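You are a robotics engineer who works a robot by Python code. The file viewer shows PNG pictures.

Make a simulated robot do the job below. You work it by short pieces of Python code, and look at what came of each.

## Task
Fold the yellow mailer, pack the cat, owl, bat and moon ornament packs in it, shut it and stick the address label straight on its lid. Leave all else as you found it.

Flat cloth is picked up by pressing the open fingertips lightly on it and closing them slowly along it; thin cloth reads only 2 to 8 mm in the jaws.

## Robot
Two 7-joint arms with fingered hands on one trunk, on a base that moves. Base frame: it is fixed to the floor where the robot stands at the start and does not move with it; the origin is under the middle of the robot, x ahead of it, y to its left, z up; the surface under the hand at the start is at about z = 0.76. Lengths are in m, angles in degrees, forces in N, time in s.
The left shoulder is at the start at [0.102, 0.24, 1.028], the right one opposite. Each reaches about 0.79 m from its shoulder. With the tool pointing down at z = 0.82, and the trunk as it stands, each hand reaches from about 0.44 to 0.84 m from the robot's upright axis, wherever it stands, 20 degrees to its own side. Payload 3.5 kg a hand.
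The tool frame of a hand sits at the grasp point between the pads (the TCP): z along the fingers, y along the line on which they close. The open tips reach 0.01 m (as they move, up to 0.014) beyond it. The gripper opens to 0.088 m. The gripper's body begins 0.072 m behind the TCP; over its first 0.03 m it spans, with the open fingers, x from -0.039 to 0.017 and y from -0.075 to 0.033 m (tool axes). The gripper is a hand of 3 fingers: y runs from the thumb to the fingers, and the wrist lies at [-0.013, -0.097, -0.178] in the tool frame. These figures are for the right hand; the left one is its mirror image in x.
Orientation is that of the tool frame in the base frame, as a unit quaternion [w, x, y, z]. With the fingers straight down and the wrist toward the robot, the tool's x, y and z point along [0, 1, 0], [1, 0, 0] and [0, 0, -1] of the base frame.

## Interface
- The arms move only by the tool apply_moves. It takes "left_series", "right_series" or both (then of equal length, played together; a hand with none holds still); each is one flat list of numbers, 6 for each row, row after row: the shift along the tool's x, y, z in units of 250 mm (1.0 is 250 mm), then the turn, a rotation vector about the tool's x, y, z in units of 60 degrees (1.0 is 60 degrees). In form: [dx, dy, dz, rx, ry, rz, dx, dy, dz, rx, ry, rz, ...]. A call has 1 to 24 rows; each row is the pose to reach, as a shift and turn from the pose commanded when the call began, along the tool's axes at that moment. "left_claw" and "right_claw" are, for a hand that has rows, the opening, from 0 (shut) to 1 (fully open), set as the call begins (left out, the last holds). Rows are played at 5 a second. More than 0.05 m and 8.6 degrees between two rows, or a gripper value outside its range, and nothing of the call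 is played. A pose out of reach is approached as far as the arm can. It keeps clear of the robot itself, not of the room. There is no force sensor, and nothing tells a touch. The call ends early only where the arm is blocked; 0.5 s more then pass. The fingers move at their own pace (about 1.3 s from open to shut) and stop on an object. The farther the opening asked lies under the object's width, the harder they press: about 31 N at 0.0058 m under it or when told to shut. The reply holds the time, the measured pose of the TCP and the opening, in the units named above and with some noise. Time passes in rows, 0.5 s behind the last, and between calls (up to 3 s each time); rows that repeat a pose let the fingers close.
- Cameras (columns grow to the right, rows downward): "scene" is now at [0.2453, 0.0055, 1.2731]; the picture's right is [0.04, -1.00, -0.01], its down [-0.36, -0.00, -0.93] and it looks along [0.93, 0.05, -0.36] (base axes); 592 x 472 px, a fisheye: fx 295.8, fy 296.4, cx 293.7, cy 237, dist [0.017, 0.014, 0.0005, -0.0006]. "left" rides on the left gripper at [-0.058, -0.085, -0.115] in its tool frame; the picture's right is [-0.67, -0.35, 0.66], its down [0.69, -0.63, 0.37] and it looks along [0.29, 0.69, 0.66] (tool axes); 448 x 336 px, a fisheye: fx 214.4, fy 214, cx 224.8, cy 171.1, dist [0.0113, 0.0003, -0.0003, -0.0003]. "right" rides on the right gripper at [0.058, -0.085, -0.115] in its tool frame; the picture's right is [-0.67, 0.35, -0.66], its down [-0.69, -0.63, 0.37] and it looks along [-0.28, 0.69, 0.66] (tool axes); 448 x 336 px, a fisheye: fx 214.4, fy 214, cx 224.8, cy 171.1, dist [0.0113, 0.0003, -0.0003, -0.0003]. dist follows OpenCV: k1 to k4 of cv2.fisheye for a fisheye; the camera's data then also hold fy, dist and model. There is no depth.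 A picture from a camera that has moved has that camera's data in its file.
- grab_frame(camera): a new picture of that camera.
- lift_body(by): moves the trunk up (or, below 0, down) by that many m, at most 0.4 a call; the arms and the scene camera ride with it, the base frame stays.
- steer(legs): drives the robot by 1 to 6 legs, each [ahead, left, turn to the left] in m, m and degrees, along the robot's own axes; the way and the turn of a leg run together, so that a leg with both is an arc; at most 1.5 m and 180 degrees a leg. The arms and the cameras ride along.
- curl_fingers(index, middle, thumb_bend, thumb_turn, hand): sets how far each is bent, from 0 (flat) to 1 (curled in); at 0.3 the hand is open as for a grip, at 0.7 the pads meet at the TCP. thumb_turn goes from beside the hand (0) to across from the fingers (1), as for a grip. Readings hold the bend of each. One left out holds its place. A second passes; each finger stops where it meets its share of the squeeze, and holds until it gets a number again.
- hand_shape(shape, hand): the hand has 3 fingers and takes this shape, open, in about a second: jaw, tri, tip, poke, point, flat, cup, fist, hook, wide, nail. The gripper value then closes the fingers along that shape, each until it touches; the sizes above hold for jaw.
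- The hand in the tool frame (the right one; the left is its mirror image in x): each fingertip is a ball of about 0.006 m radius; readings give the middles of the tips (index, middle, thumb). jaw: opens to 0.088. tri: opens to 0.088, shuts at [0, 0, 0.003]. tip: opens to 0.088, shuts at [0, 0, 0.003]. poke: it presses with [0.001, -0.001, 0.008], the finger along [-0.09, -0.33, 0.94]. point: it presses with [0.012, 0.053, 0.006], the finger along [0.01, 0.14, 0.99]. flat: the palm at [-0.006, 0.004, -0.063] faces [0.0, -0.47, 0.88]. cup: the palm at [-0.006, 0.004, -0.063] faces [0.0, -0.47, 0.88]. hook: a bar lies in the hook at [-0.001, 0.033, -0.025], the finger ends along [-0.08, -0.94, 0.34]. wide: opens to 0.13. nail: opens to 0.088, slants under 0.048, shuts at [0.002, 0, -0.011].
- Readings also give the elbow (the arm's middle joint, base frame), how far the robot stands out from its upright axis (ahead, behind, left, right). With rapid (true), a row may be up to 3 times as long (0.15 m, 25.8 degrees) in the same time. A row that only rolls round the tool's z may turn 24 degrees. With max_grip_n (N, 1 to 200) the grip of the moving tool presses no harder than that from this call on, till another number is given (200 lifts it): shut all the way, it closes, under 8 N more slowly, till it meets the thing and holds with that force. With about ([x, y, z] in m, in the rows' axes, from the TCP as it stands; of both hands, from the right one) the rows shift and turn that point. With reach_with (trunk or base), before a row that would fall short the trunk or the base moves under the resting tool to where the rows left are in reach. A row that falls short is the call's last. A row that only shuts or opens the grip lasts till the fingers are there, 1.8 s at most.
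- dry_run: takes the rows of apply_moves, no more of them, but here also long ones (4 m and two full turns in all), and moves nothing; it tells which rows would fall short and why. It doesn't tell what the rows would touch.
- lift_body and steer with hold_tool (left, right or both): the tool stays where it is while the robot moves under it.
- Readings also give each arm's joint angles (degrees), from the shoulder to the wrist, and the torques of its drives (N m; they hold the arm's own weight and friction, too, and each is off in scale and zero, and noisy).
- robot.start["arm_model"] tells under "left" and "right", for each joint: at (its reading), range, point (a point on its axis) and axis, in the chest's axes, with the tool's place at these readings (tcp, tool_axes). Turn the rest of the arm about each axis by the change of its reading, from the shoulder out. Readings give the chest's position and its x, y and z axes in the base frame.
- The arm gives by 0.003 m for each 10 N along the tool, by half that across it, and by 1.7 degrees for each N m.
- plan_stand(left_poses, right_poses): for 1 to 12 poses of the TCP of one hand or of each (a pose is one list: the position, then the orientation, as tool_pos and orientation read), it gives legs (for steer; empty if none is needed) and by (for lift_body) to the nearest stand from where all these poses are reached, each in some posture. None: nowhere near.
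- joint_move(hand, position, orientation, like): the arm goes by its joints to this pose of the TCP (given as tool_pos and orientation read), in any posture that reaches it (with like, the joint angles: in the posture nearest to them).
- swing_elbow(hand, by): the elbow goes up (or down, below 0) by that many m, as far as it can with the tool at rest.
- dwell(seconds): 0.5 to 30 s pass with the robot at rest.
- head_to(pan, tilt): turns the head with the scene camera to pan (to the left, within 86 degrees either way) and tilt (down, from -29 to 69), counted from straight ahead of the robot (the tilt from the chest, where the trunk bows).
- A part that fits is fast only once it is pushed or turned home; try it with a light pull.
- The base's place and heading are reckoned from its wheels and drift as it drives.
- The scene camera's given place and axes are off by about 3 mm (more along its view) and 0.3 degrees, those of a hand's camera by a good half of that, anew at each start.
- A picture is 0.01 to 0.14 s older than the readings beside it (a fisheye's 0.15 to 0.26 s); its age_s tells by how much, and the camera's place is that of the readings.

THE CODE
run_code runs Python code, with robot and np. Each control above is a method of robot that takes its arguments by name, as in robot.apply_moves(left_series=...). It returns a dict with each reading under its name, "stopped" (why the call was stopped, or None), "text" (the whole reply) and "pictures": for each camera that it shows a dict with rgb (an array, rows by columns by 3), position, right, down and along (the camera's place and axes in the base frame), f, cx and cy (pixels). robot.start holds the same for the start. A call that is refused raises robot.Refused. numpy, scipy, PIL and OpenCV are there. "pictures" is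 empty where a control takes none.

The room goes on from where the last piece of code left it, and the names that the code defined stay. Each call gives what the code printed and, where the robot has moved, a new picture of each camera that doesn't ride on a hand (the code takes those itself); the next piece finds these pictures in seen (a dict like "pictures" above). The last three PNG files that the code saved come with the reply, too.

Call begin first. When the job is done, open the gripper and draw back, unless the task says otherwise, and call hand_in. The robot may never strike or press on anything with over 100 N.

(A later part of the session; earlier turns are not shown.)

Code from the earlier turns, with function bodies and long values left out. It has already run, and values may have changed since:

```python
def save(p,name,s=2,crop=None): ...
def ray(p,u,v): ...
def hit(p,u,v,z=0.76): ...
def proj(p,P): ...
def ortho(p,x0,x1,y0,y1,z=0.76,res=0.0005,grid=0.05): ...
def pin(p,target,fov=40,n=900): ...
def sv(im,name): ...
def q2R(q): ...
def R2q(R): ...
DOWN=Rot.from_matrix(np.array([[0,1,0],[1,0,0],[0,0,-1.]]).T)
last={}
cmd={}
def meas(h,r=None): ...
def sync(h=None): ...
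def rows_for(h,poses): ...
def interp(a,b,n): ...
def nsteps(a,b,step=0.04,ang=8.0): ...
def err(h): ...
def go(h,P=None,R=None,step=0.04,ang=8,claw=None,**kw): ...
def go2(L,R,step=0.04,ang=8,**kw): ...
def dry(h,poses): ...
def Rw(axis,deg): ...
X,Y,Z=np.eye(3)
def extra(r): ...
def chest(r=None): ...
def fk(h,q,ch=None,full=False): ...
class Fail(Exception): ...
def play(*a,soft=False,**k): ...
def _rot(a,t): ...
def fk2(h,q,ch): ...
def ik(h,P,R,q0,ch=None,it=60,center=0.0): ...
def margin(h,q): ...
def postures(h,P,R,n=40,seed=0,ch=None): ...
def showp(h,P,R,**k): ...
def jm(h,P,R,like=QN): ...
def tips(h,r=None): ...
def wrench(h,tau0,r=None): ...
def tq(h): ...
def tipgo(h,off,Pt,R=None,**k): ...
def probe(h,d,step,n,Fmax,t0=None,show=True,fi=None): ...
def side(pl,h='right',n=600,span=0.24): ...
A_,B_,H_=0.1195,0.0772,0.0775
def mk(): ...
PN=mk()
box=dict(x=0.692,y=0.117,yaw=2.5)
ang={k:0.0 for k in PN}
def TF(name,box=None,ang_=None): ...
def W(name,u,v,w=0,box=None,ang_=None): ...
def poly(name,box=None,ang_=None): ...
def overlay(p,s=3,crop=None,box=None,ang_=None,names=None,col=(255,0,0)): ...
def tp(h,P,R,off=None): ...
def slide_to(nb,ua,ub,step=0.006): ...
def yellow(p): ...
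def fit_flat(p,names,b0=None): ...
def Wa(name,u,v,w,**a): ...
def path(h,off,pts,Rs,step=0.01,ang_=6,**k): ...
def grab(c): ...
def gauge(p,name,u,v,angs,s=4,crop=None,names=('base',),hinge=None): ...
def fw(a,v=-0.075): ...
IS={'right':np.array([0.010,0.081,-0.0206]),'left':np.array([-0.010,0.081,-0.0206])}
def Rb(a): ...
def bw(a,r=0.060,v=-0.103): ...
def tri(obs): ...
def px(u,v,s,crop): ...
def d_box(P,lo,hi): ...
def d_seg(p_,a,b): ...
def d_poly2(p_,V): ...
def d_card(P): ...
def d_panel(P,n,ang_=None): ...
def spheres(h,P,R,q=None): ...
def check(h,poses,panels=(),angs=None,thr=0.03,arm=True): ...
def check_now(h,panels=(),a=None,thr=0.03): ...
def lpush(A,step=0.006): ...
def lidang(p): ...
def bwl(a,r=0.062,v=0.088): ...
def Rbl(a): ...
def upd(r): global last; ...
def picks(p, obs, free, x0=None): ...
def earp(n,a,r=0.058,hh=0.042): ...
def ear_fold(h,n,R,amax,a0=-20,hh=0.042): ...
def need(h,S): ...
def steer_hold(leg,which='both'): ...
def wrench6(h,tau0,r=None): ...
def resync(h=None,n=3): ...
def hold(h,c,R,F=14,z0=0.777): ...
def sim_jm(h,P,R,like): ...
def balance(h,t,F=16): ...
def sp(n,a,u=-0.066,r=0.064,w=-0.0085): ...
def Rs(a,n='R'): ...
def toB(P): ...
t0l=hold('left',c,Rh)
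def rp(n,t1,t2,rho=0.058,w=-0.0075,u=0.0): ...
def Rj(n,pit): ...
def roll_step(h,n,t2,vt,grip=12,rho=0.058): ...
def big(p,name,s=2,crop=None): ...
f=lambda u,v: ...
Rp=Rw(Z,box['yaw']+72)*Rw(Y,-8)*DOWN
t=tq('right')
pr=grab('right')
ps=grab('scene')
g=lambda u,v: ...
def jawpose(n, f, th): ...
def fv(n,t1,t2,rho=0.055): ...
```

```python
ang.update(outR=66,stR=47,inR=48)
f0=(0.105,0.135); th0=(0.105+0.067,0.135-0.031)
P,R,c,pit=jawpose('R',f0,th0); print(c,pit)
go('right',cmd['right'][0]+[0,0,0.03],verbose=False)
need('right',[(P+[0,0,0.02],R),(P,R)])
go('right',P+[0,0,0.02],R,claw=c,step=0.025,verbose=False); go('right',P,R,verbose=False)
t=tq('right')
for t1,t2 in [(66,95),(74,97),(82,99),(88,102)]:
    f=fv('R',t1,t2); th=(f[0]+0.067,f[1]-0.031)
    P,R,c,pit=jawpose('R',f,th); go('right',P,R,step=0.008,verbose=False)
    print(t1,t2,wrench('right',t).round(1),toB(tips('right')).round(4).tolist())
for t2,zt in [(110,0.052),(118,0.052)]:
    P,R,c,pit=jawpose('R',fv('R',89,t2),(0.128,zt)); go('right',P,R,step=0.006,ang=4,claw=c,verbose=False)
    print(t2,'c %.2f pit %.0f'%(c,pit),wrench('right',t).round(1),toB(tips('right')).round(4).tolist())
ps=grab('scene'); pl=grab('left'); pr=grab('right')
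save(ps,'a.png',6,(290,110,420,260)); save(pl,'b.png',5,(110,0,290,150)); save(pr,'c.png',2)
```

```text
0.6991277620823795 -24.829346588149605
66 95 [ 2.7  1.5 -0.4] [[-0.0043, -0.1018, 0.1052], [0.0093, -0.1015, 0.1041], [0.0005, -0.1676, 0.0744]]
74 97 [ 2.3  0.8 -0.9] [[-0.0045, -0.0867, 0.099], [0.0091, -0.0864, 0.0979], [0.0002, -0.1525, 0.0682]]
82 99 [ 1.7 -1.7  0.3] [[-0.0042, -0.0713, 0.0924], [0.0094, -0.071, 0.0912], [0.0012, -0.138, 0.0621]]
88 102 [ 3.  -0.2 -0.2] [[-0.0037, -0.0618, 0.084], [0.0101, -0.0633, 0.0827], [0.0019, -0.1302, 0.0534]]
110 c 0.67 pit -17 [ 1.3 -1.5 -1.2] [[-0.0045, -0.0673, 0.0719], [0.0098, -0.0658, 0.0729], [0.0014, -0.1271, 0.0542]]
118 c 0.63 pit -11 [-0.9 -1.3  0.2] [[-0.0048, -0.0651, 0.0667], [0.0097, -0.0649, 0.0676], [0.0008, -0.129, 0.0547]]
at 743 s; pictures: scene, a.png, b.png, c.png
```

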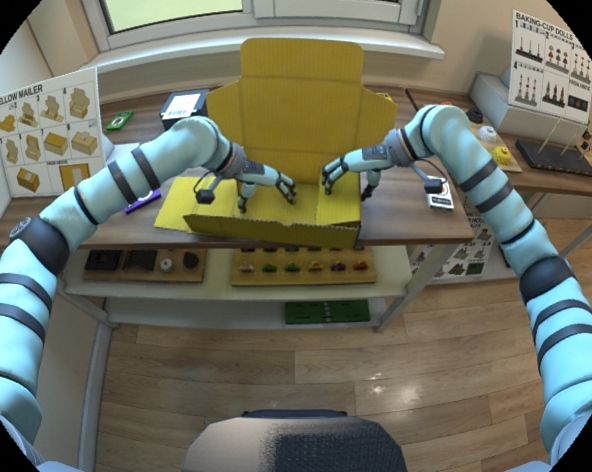

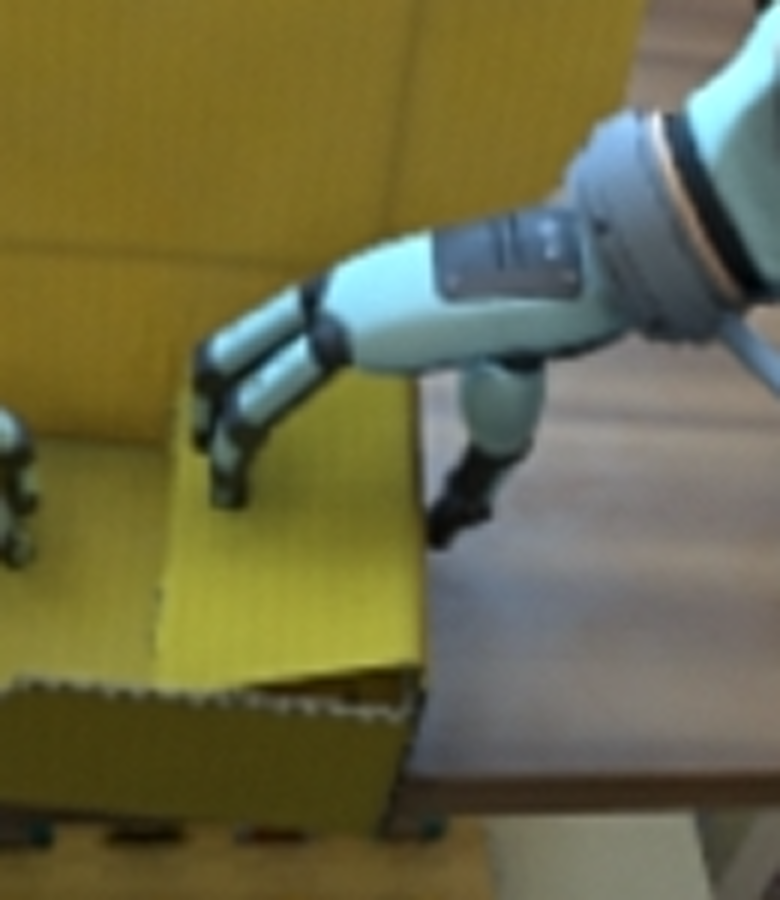

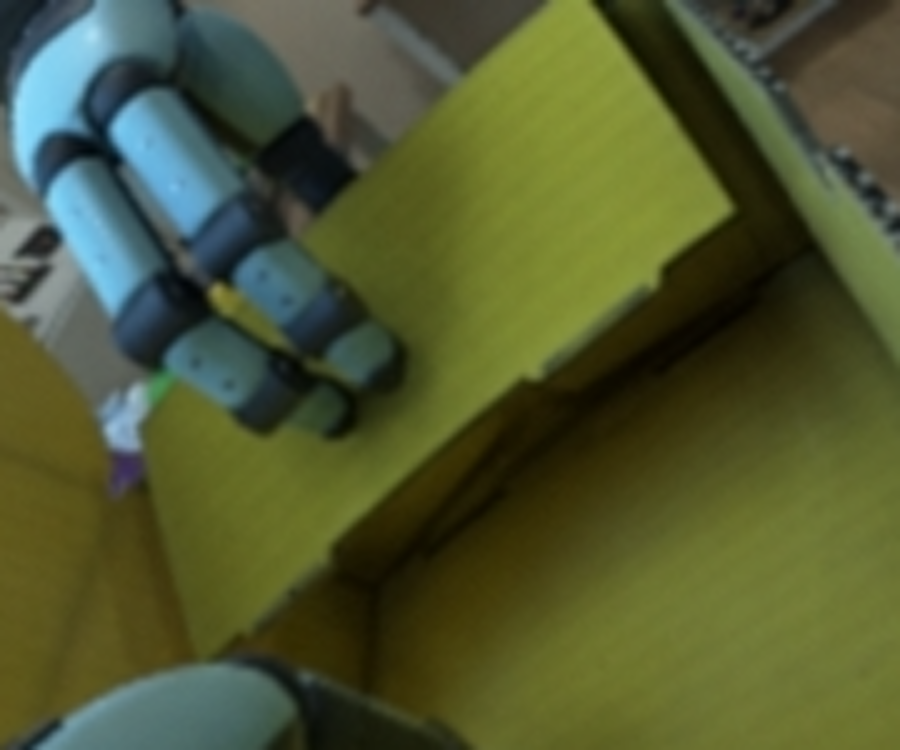

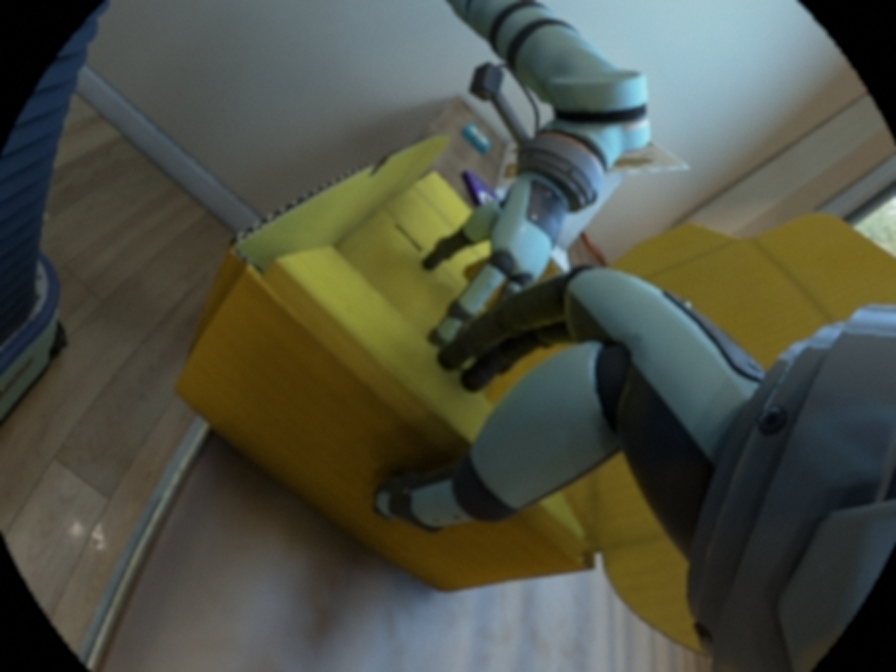

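```python
for t2,zt in [(125,0.052),(131,0.052),(137,0.049),(143,0.045),(149,0.041)]:
    P,R,c,pit=jawpose('R',fv('R',89,t2),(0.128,zt)); go('right',P,R,step=0.004,ang=3,claw=c,verbose=False)
    F=wrench('right',t); print(t2,'c %.2f pit %.0f'%(c,pit),F.round(1),toB(tips('right')).round(4).tolist(),last['right_finger_gap'])
    if np.linalg.norm(F)>10: break
ps=grab('scene'); pl=grab('left'); pr=grab('right')
save(ps,'a.png',6,(290,110,420,260)); save(pl,'b.png',5,(110,0,290,150)); save(pr,'c.png',4,(70,90,330,320))
```

```text
125 c 0.59 pit -6 [-1.5 -2.7  1.4] [[-0.007, -0.065, 0.0594], [0.0072, -0.0651, 0.0584], [-0.0012, -0.1298, 0.0535]] 0.0526
131 c 0.56 pit -1 [-4.8 -3.4  3.7] [[-0.0048, -0.0684, 0.0544], [0.0098, -0.0678, 0.0537], [-0.0001, -0.1303, 0.0526]] 0.0501
137 c 0.52 pit 1 [-5.2 -3.3  8.2] [[-0.0051, -0.0703, 0.0503], [0.0088, -0.0686, 0.0506], [0.0003, -0.1267, 0.0518]] 0.0462
at 749 s; pictures: scene, a.png, b.png, c.png
```

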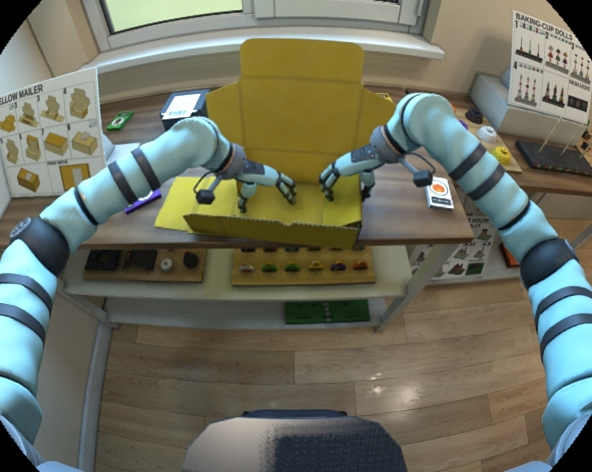

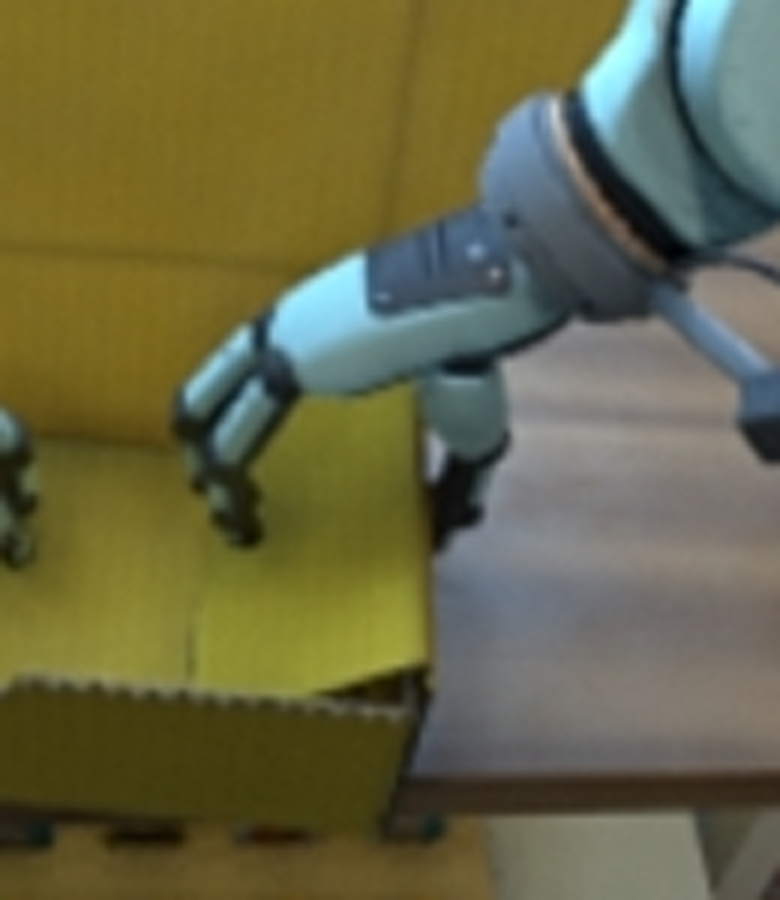

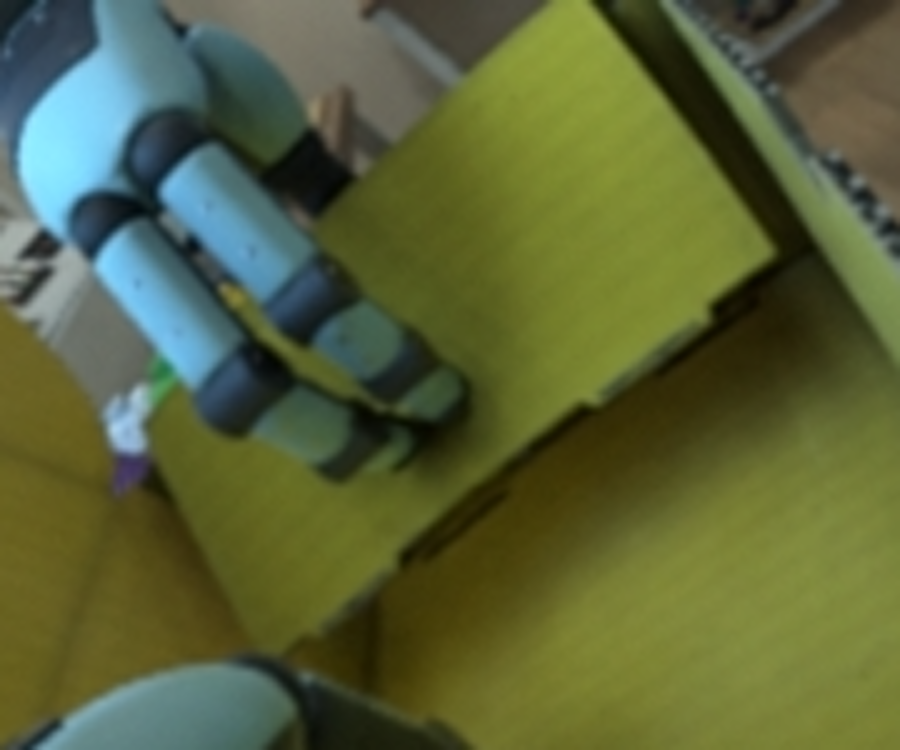

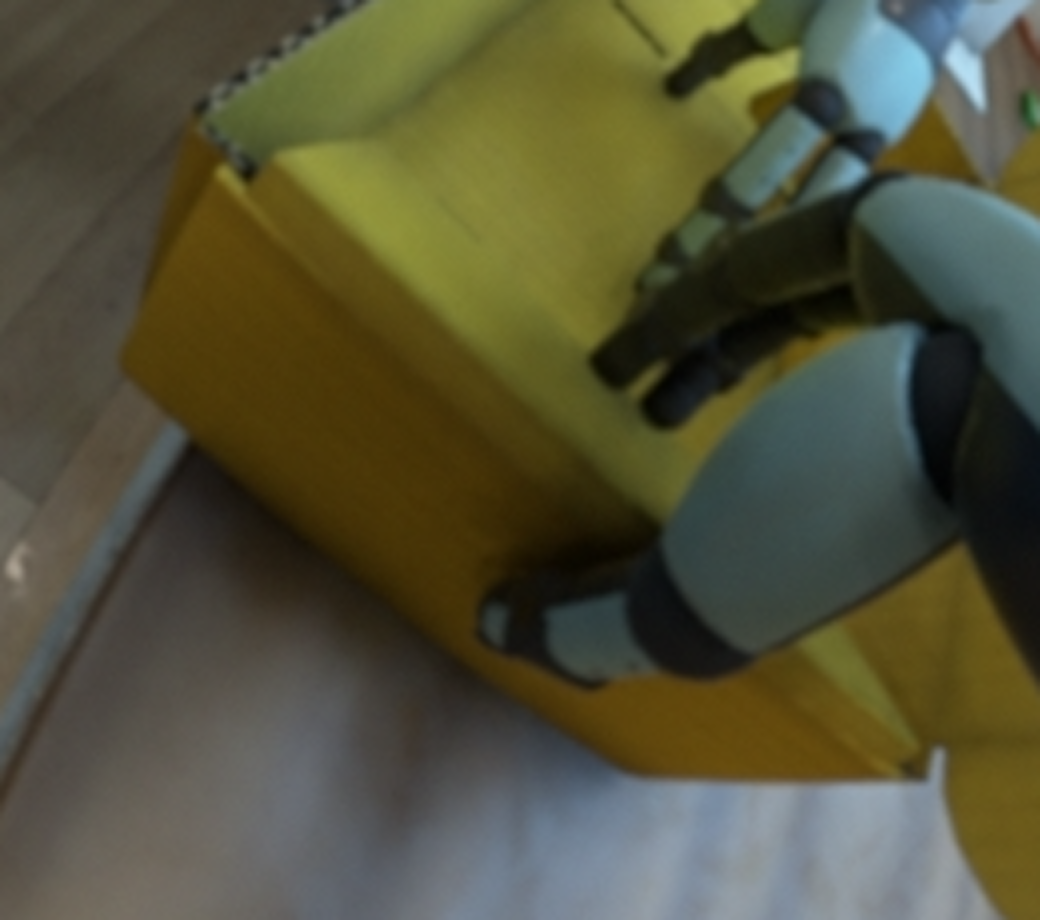

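```python
f=lambda u,v: px(u,v,5,(110,0)); g=lambda u,v: px(u,v,4,(70,90))
obs=[('outR',-0.078,-0.1985,g(220,170),pr),('stR',-0.074,-0.207,g(277,155),pr),('outR',-0.078,-0.1195,g(122,360),pr),('outR',0.078,-0.1195,g(640,775),pr),('outR',0.078,-0.1985,g(928,778),pr),('inR',-0.071,-0.2825,f(775,255),pl),('inR',0.071,-0.2825,f(270,660),pl),('front',-0.1547,-0.1178,g(200,115),pr)]
r_,e_=picks(pr,obs,['outR','stR','inR','x','y','yaw','front']); print(r_,e_)
a2={**ang,**{k:v for k,v in r_.items() if k in PN}}; b2={**box,**{k:v for k,v in r_.items() if k not in PN}}
sv(overlay(pr,10,(100,100,180,170),box=b2,ang_=a2,names=['outR','stR','inR','feR','front']),'a.png'); save(pr,'b.png',10,(100,100,180,170))
print(wrench6('right',t))
```

```text
{'outR': 87.5374, 'stR': 26.7216, 'inR': 111.1973, 'x': 0.5533, 'y': 0.1099, 'yaw': -6.3576, 'front': 82.7827} 5.6
(array([-8. , -4. ,  5.9]), array([ 1.29, -1.29, -0.71]))
at 749 s; pictures: a.png, b.png
```

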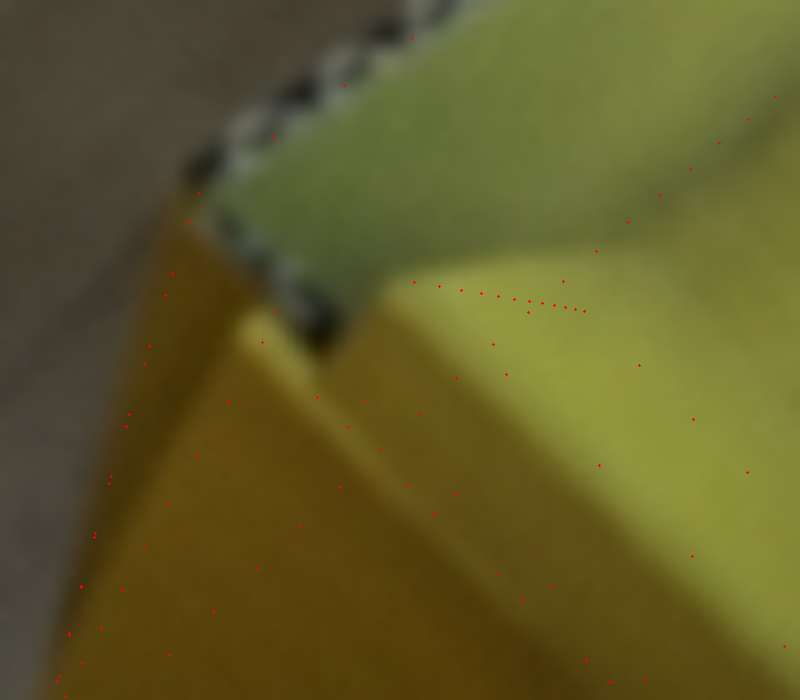

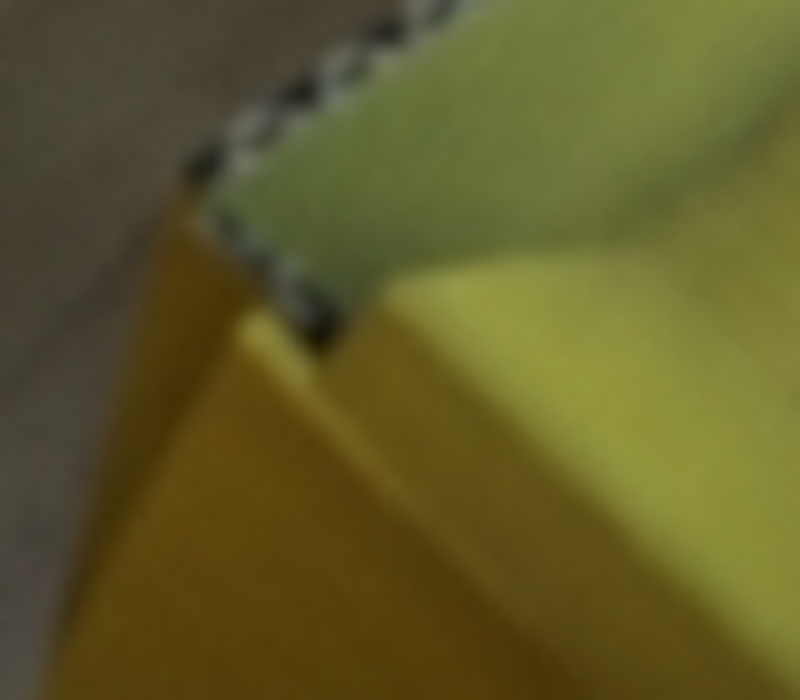

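```python
t1_=tq('right')
for t2,zt in [(141,0.046),(145,0.043),(149,0.040)]:
    P,R,c,pit=jawpose('R',fv('R',89,t2),(0.127,zt)); go('right',P,R,step=0.004,ang=3,claw=c,verbose=False)
    F=wrench('right',t1_); print(t2,'c %.2f pit %.0f'%(c,pit),F.round(1),toB(tips('right')).round(4).tolist(),last['right_finger_gap'],last['right_bend']); err('right')
    if np.linalg.norm(F)>10: break
ps=grab('scene'); pl=grab('left'); pr=grab('right')
save(ps,'a.png',6,(290,110,420,260)); save(pl,'b.png',5,(110,0,290,150)); save(pr,'c.png',4,(70,90,330,320))
```

```text
141 c 0.49 pit 1 [1.3 1.2 2.4] [[-0.0051, -0.0698, 0.0494], [0.0097, -0.0676, 0.0497], [0.0006, -0.1264, 0.0511]] 0.0457 [0.49, 0.48, 0.5, 1.0]
right at [0.5414 0.0106 0.8147] err mm [0.3 0.8 5.2] ang [ 0.6 -0.   0.2] gap 0.0457
145 c 0.46 pit 2 [2.1 1.7 7.4] [[-0.0051, -0.0705, 0.0484], [0.0099, -0.0694, 0.0504], [0.0006, -0.1271, 0.0499]] 0.0454 [0.49, 0.48, 0.5, 1.0]
right at [0.5413 0.0099 0.8136] err mm [0.3 1.4 7.1] ang [ 0.9 -0.1  0.2] gap 0.0454
149 c 0.42 pit 1 [ 2.9  4.4 11.4] [[-0.0049, -0.0698, 0.0474], [0.009, -0.0682, 0.0483], [-0.0003, -0.1261, 0.0486]] 0.0456 [0.49, 0.47, 0.51, 1.0]
right at [0.5416 0.0105 0.8125] err mm [0.8 3.4 8.9] ang [ 1.  -0.3  0.2] gap 0.0456
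at 754 s; pictures: scene, a.png, b.png, c.png
```

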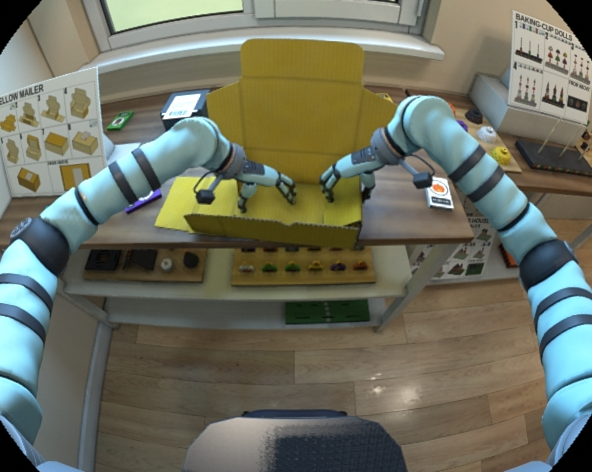

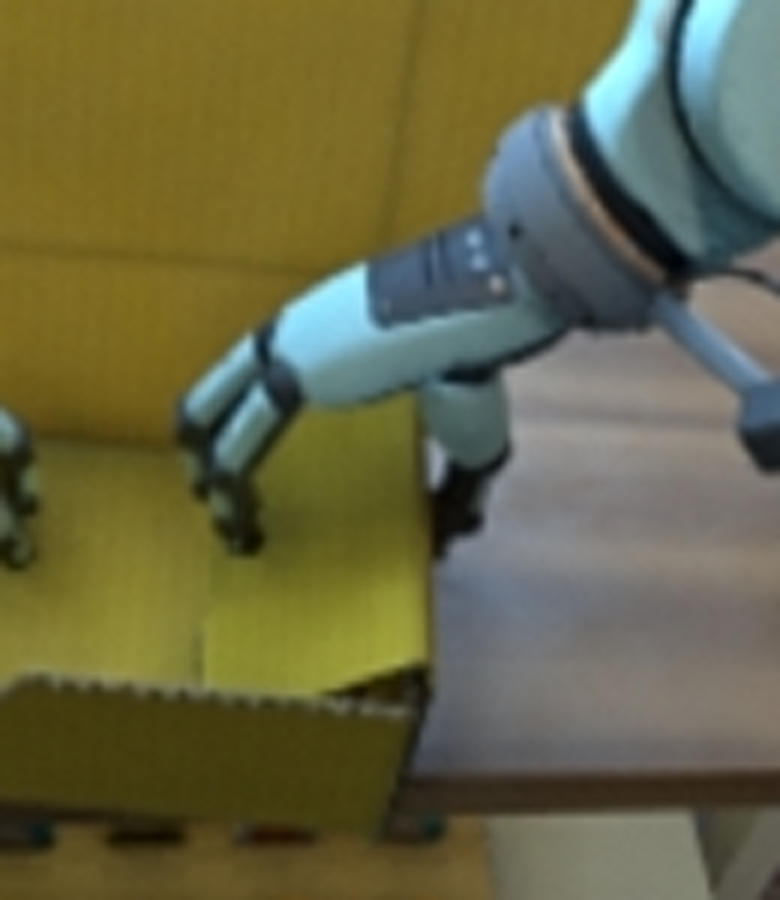

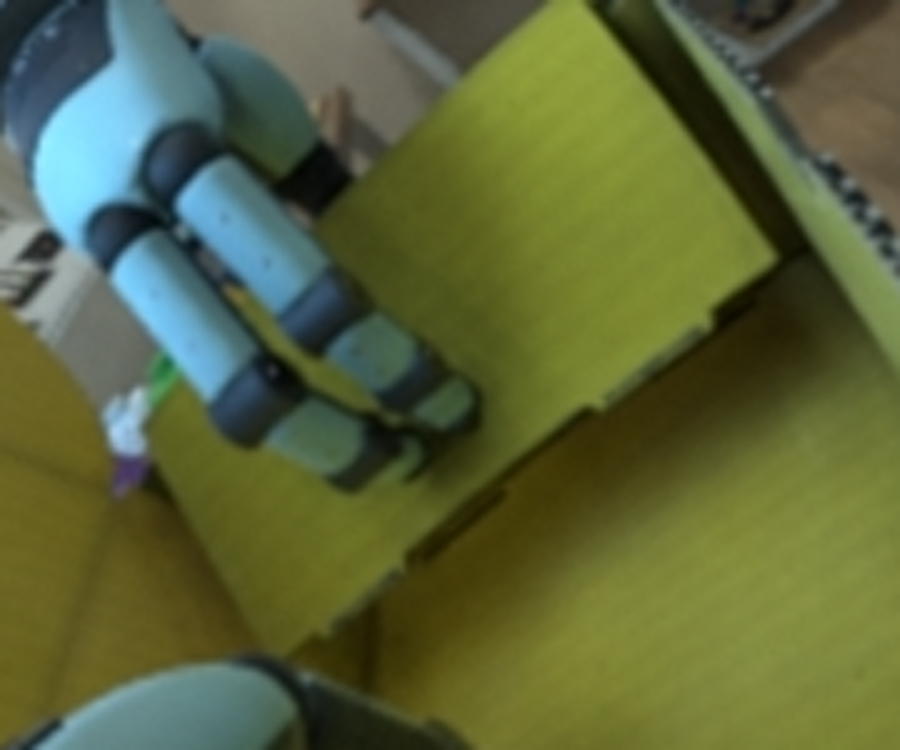

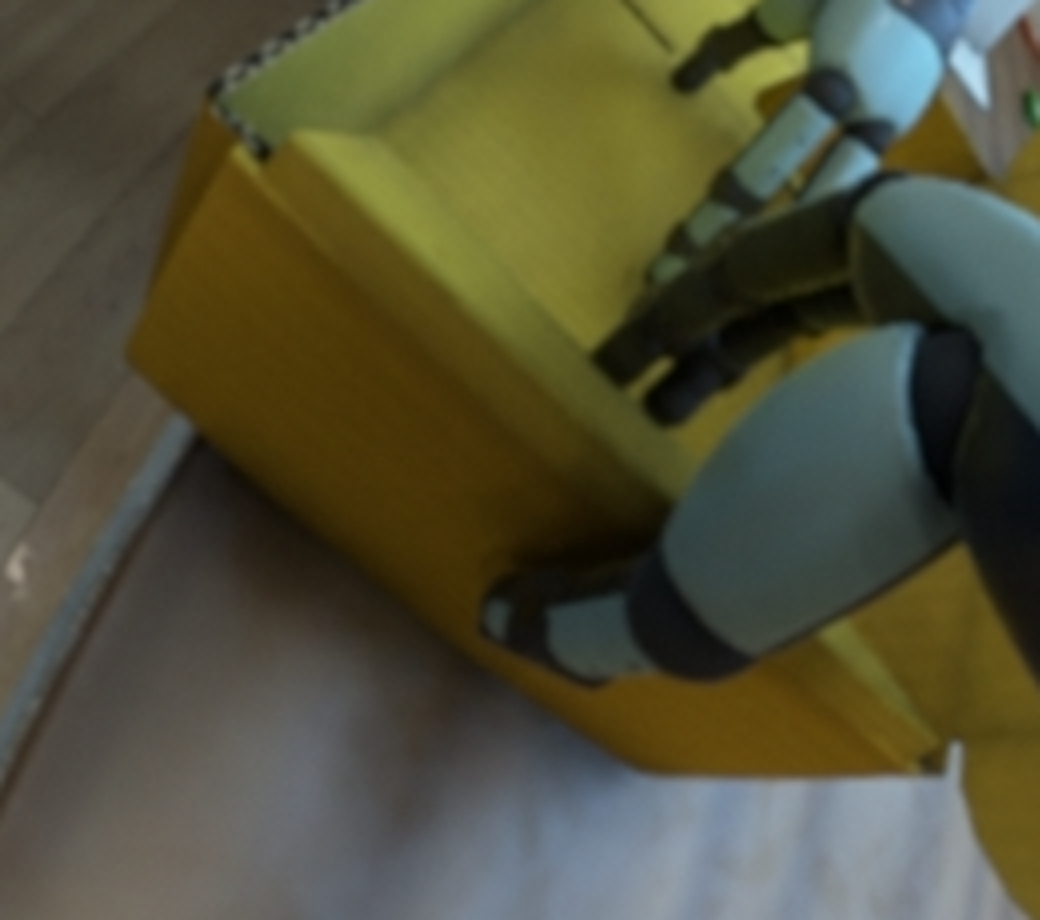

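```python
for t2,zt in [(141,0.047),(134,0.051),(126,0.053),(120,0.053)]:
    P,R,c,pit=jawpose('R',fv('R',89,t2),(0.128,zt)); go('right',P,R,step=0.004,ang=3,claw=c,verbose=False)
err('right'); print(toB(tips('right')).round(4).tolist())
Rl=cmd['left'][1]
go('left',cmd['left'][0]+[0,0,0.02],step=0.005,verbose=False)
Rq=Rw(Z,box['yaw']-90)*DOWN
go('left',W('base',0.0,0.055,0.11),step=0.02,verbose=False)
go('left',W('base',0.0,0.075,0.12),Rq,step=0.02,claw=0.5)
ps=grab('scene'); pl=grab('left')
sv(overlay(pl,3,names=['beL','back','base','feL','front']),'a.png'); sv(overlay(ps,4,(140,130,420,260),names=['back','base','front','feL','beL']),'b.png')
```

```text
right at [0.5406 0.0123 0.8226] err mm [-1.  -1.4  0.3] ang [ 0.   0.1 -0.1] gap 0.0541
[[-0.0069, -0.0643, 0.0635], [0.0083, -0.063, 0.0634], [-0.0008, -0.1292, 0.0531]]
left at [0.5603 0.1834 0.8801] err mm [-2.   0.6 -1.1] ang [-0.2  0.  -0.3] gap 0.0479
at 763 s; pictures: scene, a.png, b.png
```

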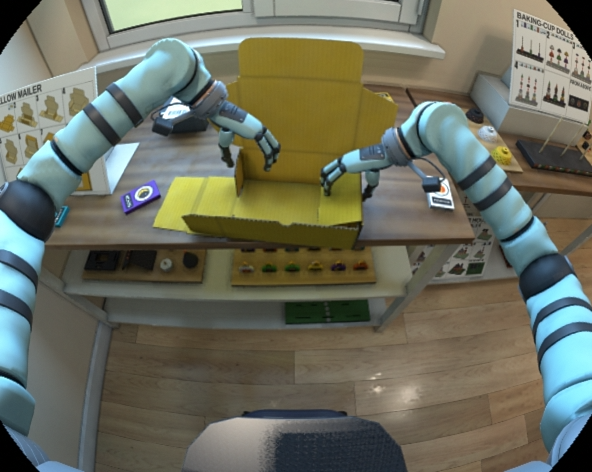

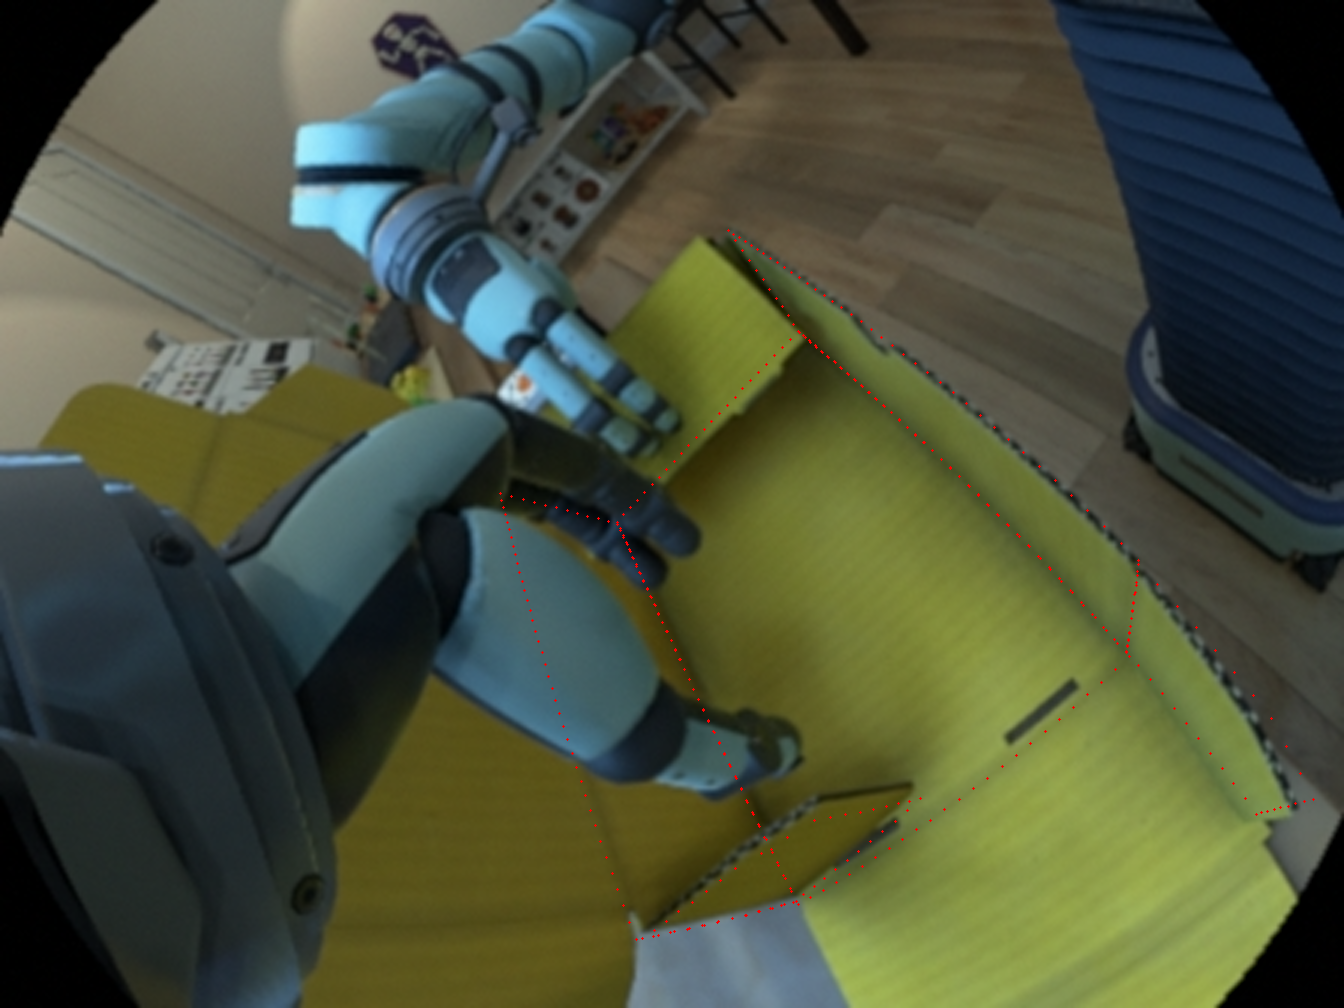

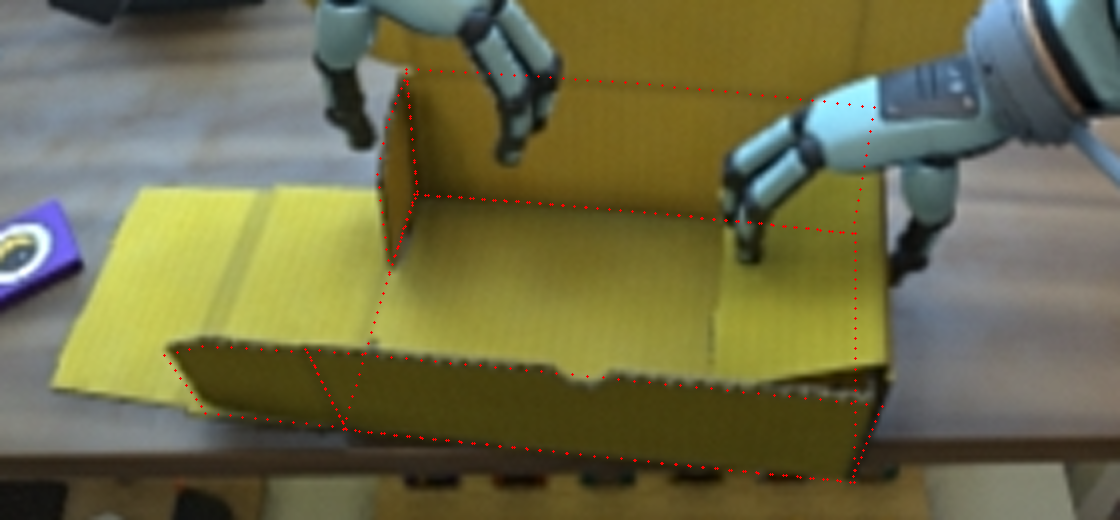

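```python
ang.update(beL=94)
def earpin(a,r=0.054,hh=0.045):
    P=Wa('beL',B_+hh,0.1178+r,-0.0008,back=a)
    R=Rw(Z,box['yaw'])*Rw(Y,-(a-78.5))*Rw(Z,-90)*DOWN
    return P-R.apply([0,0,0.003]),R
for a in (78.5,91): P,R=earpin(a); print(toB(P).round(4), toB(P+R.apply([0.013,-0.097,-0.178])).round(3), toB(P+R.apply([-0.058,-0.085,-0.115])).round(3))
P,R=earpin(78.5)
S=[(P+[0,0,0.06],R),(P,R),earpin(85),earpin(91.5)]
check('left',S,panels=['dfL','lid','front','feL'],angs=[{},{},{'back':85},{'back':91.5}],thr=0.04); need('left',S)
go('left',P+[0,0,0.06],R,step=0.02,claw=0.35,verbose=False); go('left',P,R,step=0.015,verbose=False)
tl=tq('left')
play(L=[(P,R)]*2,lc=0.0,max_grip_n=20); print(wrench('left',tl).round(1),last['left_finger_gap'])
for a in (82,85,88,90,91.5):
    go('left',*earpin(a),step=0.003,ang=2,verbose=False); print(a,wrench('left',tl).round(1)); err('left')
ps=grab('scene'); pl=grab('left'); save(ps,'a.png',3,(130,20,450,260)); save(pl,'b.png',2)
```

```text
[0.0333 0.1148 0.0578] [0.046 0.212 0.236] [-0.025  0.2    0.173]
[0.0218 0.1148 0.047 ] [-0.004  0.212  0.224] [-0.06   0.2    0.147]
0 [  88.   39.  -42.   56.  134. -108.  -29.]  []
1 [  81.   34.  -35.   55.  125. -107.  -33.]  [(28, 'wrist', 'dfL'), (31, 'link7', 'dfL'), (39, 'flange', 'dfL')]
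2 [  75.   36.  -32.   67.  118. -101.  -34.]  [(28, 'wrist', 'dfL'), (31, 'link7', 'dfL'), (39, 'flange', 'dfL')]
3 [ 69.  38. -29.  76. 112. -96. -36.]  [(28, 'wrist', 'dfL'), (31, 'link7', 'dfL'), (39, 'flange', 'dfL')]
left at [0.6003 0.2182 0.8186] err mm [ 0.  -0.1 -0.4] ang [ 0.   0.1 -0.1] gap 0.0
[-2.2  1.2  0.1] 0.0
82 [-3.6  1.9  1.7]
left at [0.5956 0.2204 0.8175] err mm [-1.2  1.7  1.2] ang [-0.  -0.1 -0.1] gap 0.0
85 [-2.3  1.6  1.1]
left at [0.5925 0.2204 0.8142] err mm [-1.5  1.3  0.5] ang [-0.2  0.2 -0. ] gap 0.0
88 [-1.7  1.5  3. ]
left at [0.591  0.2206 0.8103] err mm [-0.4  1.2 -0.7] ang [ 0.1 -0.  -0.1] gap 0.0
90 [-2.   0.9  3.1]
left at [0.5899 0.2221 0.8094] err mm [0.2 2.5 0.3] ang [-0.3  0.1 -0.1] gap 0.0
91.5 [0.7 0.1 5.5]
left at [0.5896 0.2198 0.8086] err mm [1.1 0.  0.9] ang [-0.1 -0.2  0.1] gap 0.0
at 773 s; pictures: scene, a.png, b.png
```

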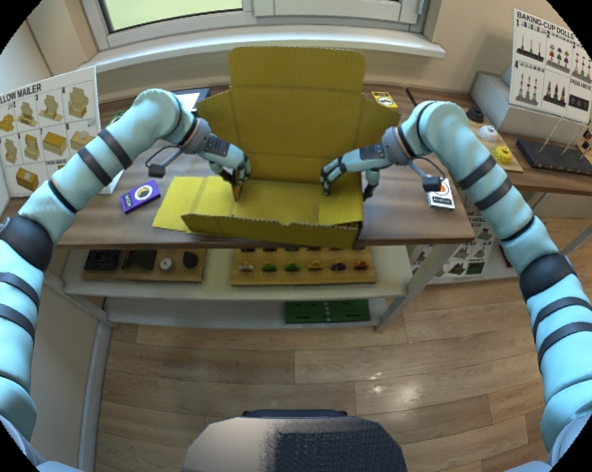

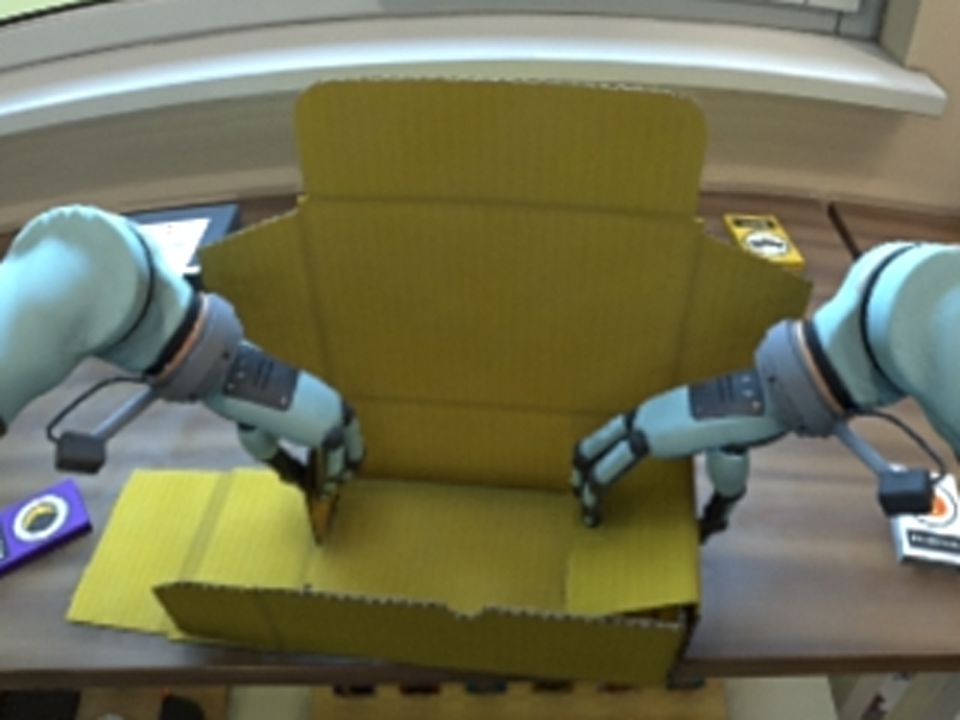

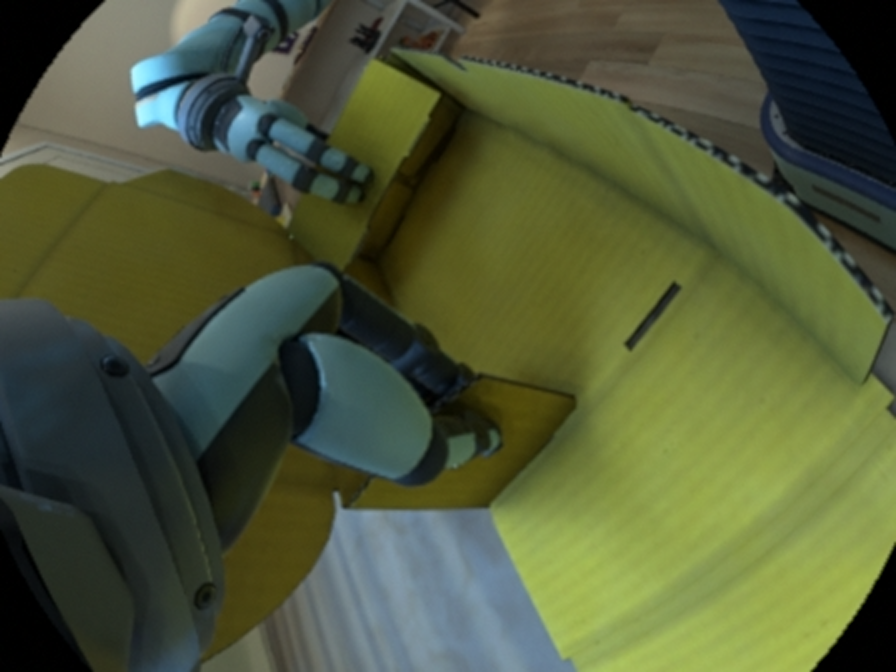

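```python
go('left',cmd['left'][0]+[0,0,-0.002],verbose=False); print('left',wrench('left',tl).round(1))
ang['back']=91
t1_=tq('right')
for t2,zt in [(126,0.053),(132,0.052),(137,0.049),(141,0.046),(145,0.043),(149,0.040)]:
    P,R,c,pit=jawpose('R',fv('R',89,t2),(0.127,zt)); go('right',P,R,step=0.004,ang=3,claw=c,max_grip_n=15,verbose=False)
    F=wrench('right',t1_); print(t2,'c %.2f pit %.0f'%(c,pit),F.round(1),toB(tips('right')).round(4).tolist(),last['right_finger_gap']); err('right')
    if F[2]>12: break
ps=grab('scene'); pl=grab('left'); pr=grab('right')
save(ps,'a.png',6,(290,110,420,260)); save(pl,'b.png',5,(110,0,290,170)); save(pr,'c.png',4,(70,90,330,320))
```

```text
left [-0.7  1.4  9.3]
126 c 0.58 pit -4 [ 0.4 -1.6 -0.6] [[-0.0018, -0.0696, 0.0567], [0.012, -0.0686, 0.0567], [0.0032, -0.126, 0.0518]] 0.0443
right at [0.5441 0.0116 0.8187] err mm [ 2.5 -1.8 -0.8] ang [ 0.3  0.  -0.2] gap 0.0443
132 c 0.54 pit -0 [ 0.3  1.1 -0.7] [[-0.0057, -0.0676, 0.0514], [0.009, -0.0669, 0.0522], [-0.0008, -0.1279, 0.0515]] 0.048
right at [0.5408 0.0124 0.8158] err mm [-0.6  0.2 -0.5] ang [ 0.3 -0.  -0.3] gap 0.048
137 c 0.51 pit 1 [ 0.   0.7 -0.3] [[-0.005, -0.0714, 0.0495], [0.0102, -0.0711, 0.0498], [-0.0001, -0.1275, 0.0498]] 0.0436
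right at [0.5409 0.0098 0.8141] err mm [-0.4 -1.2  1.5] ang [ 0.5  0.  -0.4] gap 0.0436
141 c 0.49 pit 1 [-0.8  1.1 -0.5] [[-0.0046, -0.073, 0.0441], [0.0094, -0.0715, 0.0449], [-0.0002, -0.1243, 0.0464]] 0.0404
right at [0.5412 0.0099 0.8097] err mm [0.1 0.1 0.2] ang [ 0.4 -0.2 -0.3] gap 0.0404
145 c 0.46 pit 2 [-0.3  0.   1.8] [[-0.0041, -0.0766, 0.0447], [0.0101, -0.076, 0.0455], [-0.0, -0.1273, 0.0461]] 0.0396
right at [0.541  0.0069 0.8094] err mm [ 0.  -1.6  2.9] ang [ 0.5 -0.2 -0.3] gap 0.0396
149 c 0.42 pit 1 [0.6 0.1 0.6] [[-0.0041, -0.0789, 0.0396], [0.0109, -0.0779, 0.0393], [0.0011, -0.1236, 0.0409]] 0.0361
right at [0.5423 0.0071 0.8039] err mm [ 1.5 -0.   0.3] ang [ 0.4 -0.2 -0.3] gap 0.0361
at 778 s; pictures: scene, a.png, b.png, c.png
```

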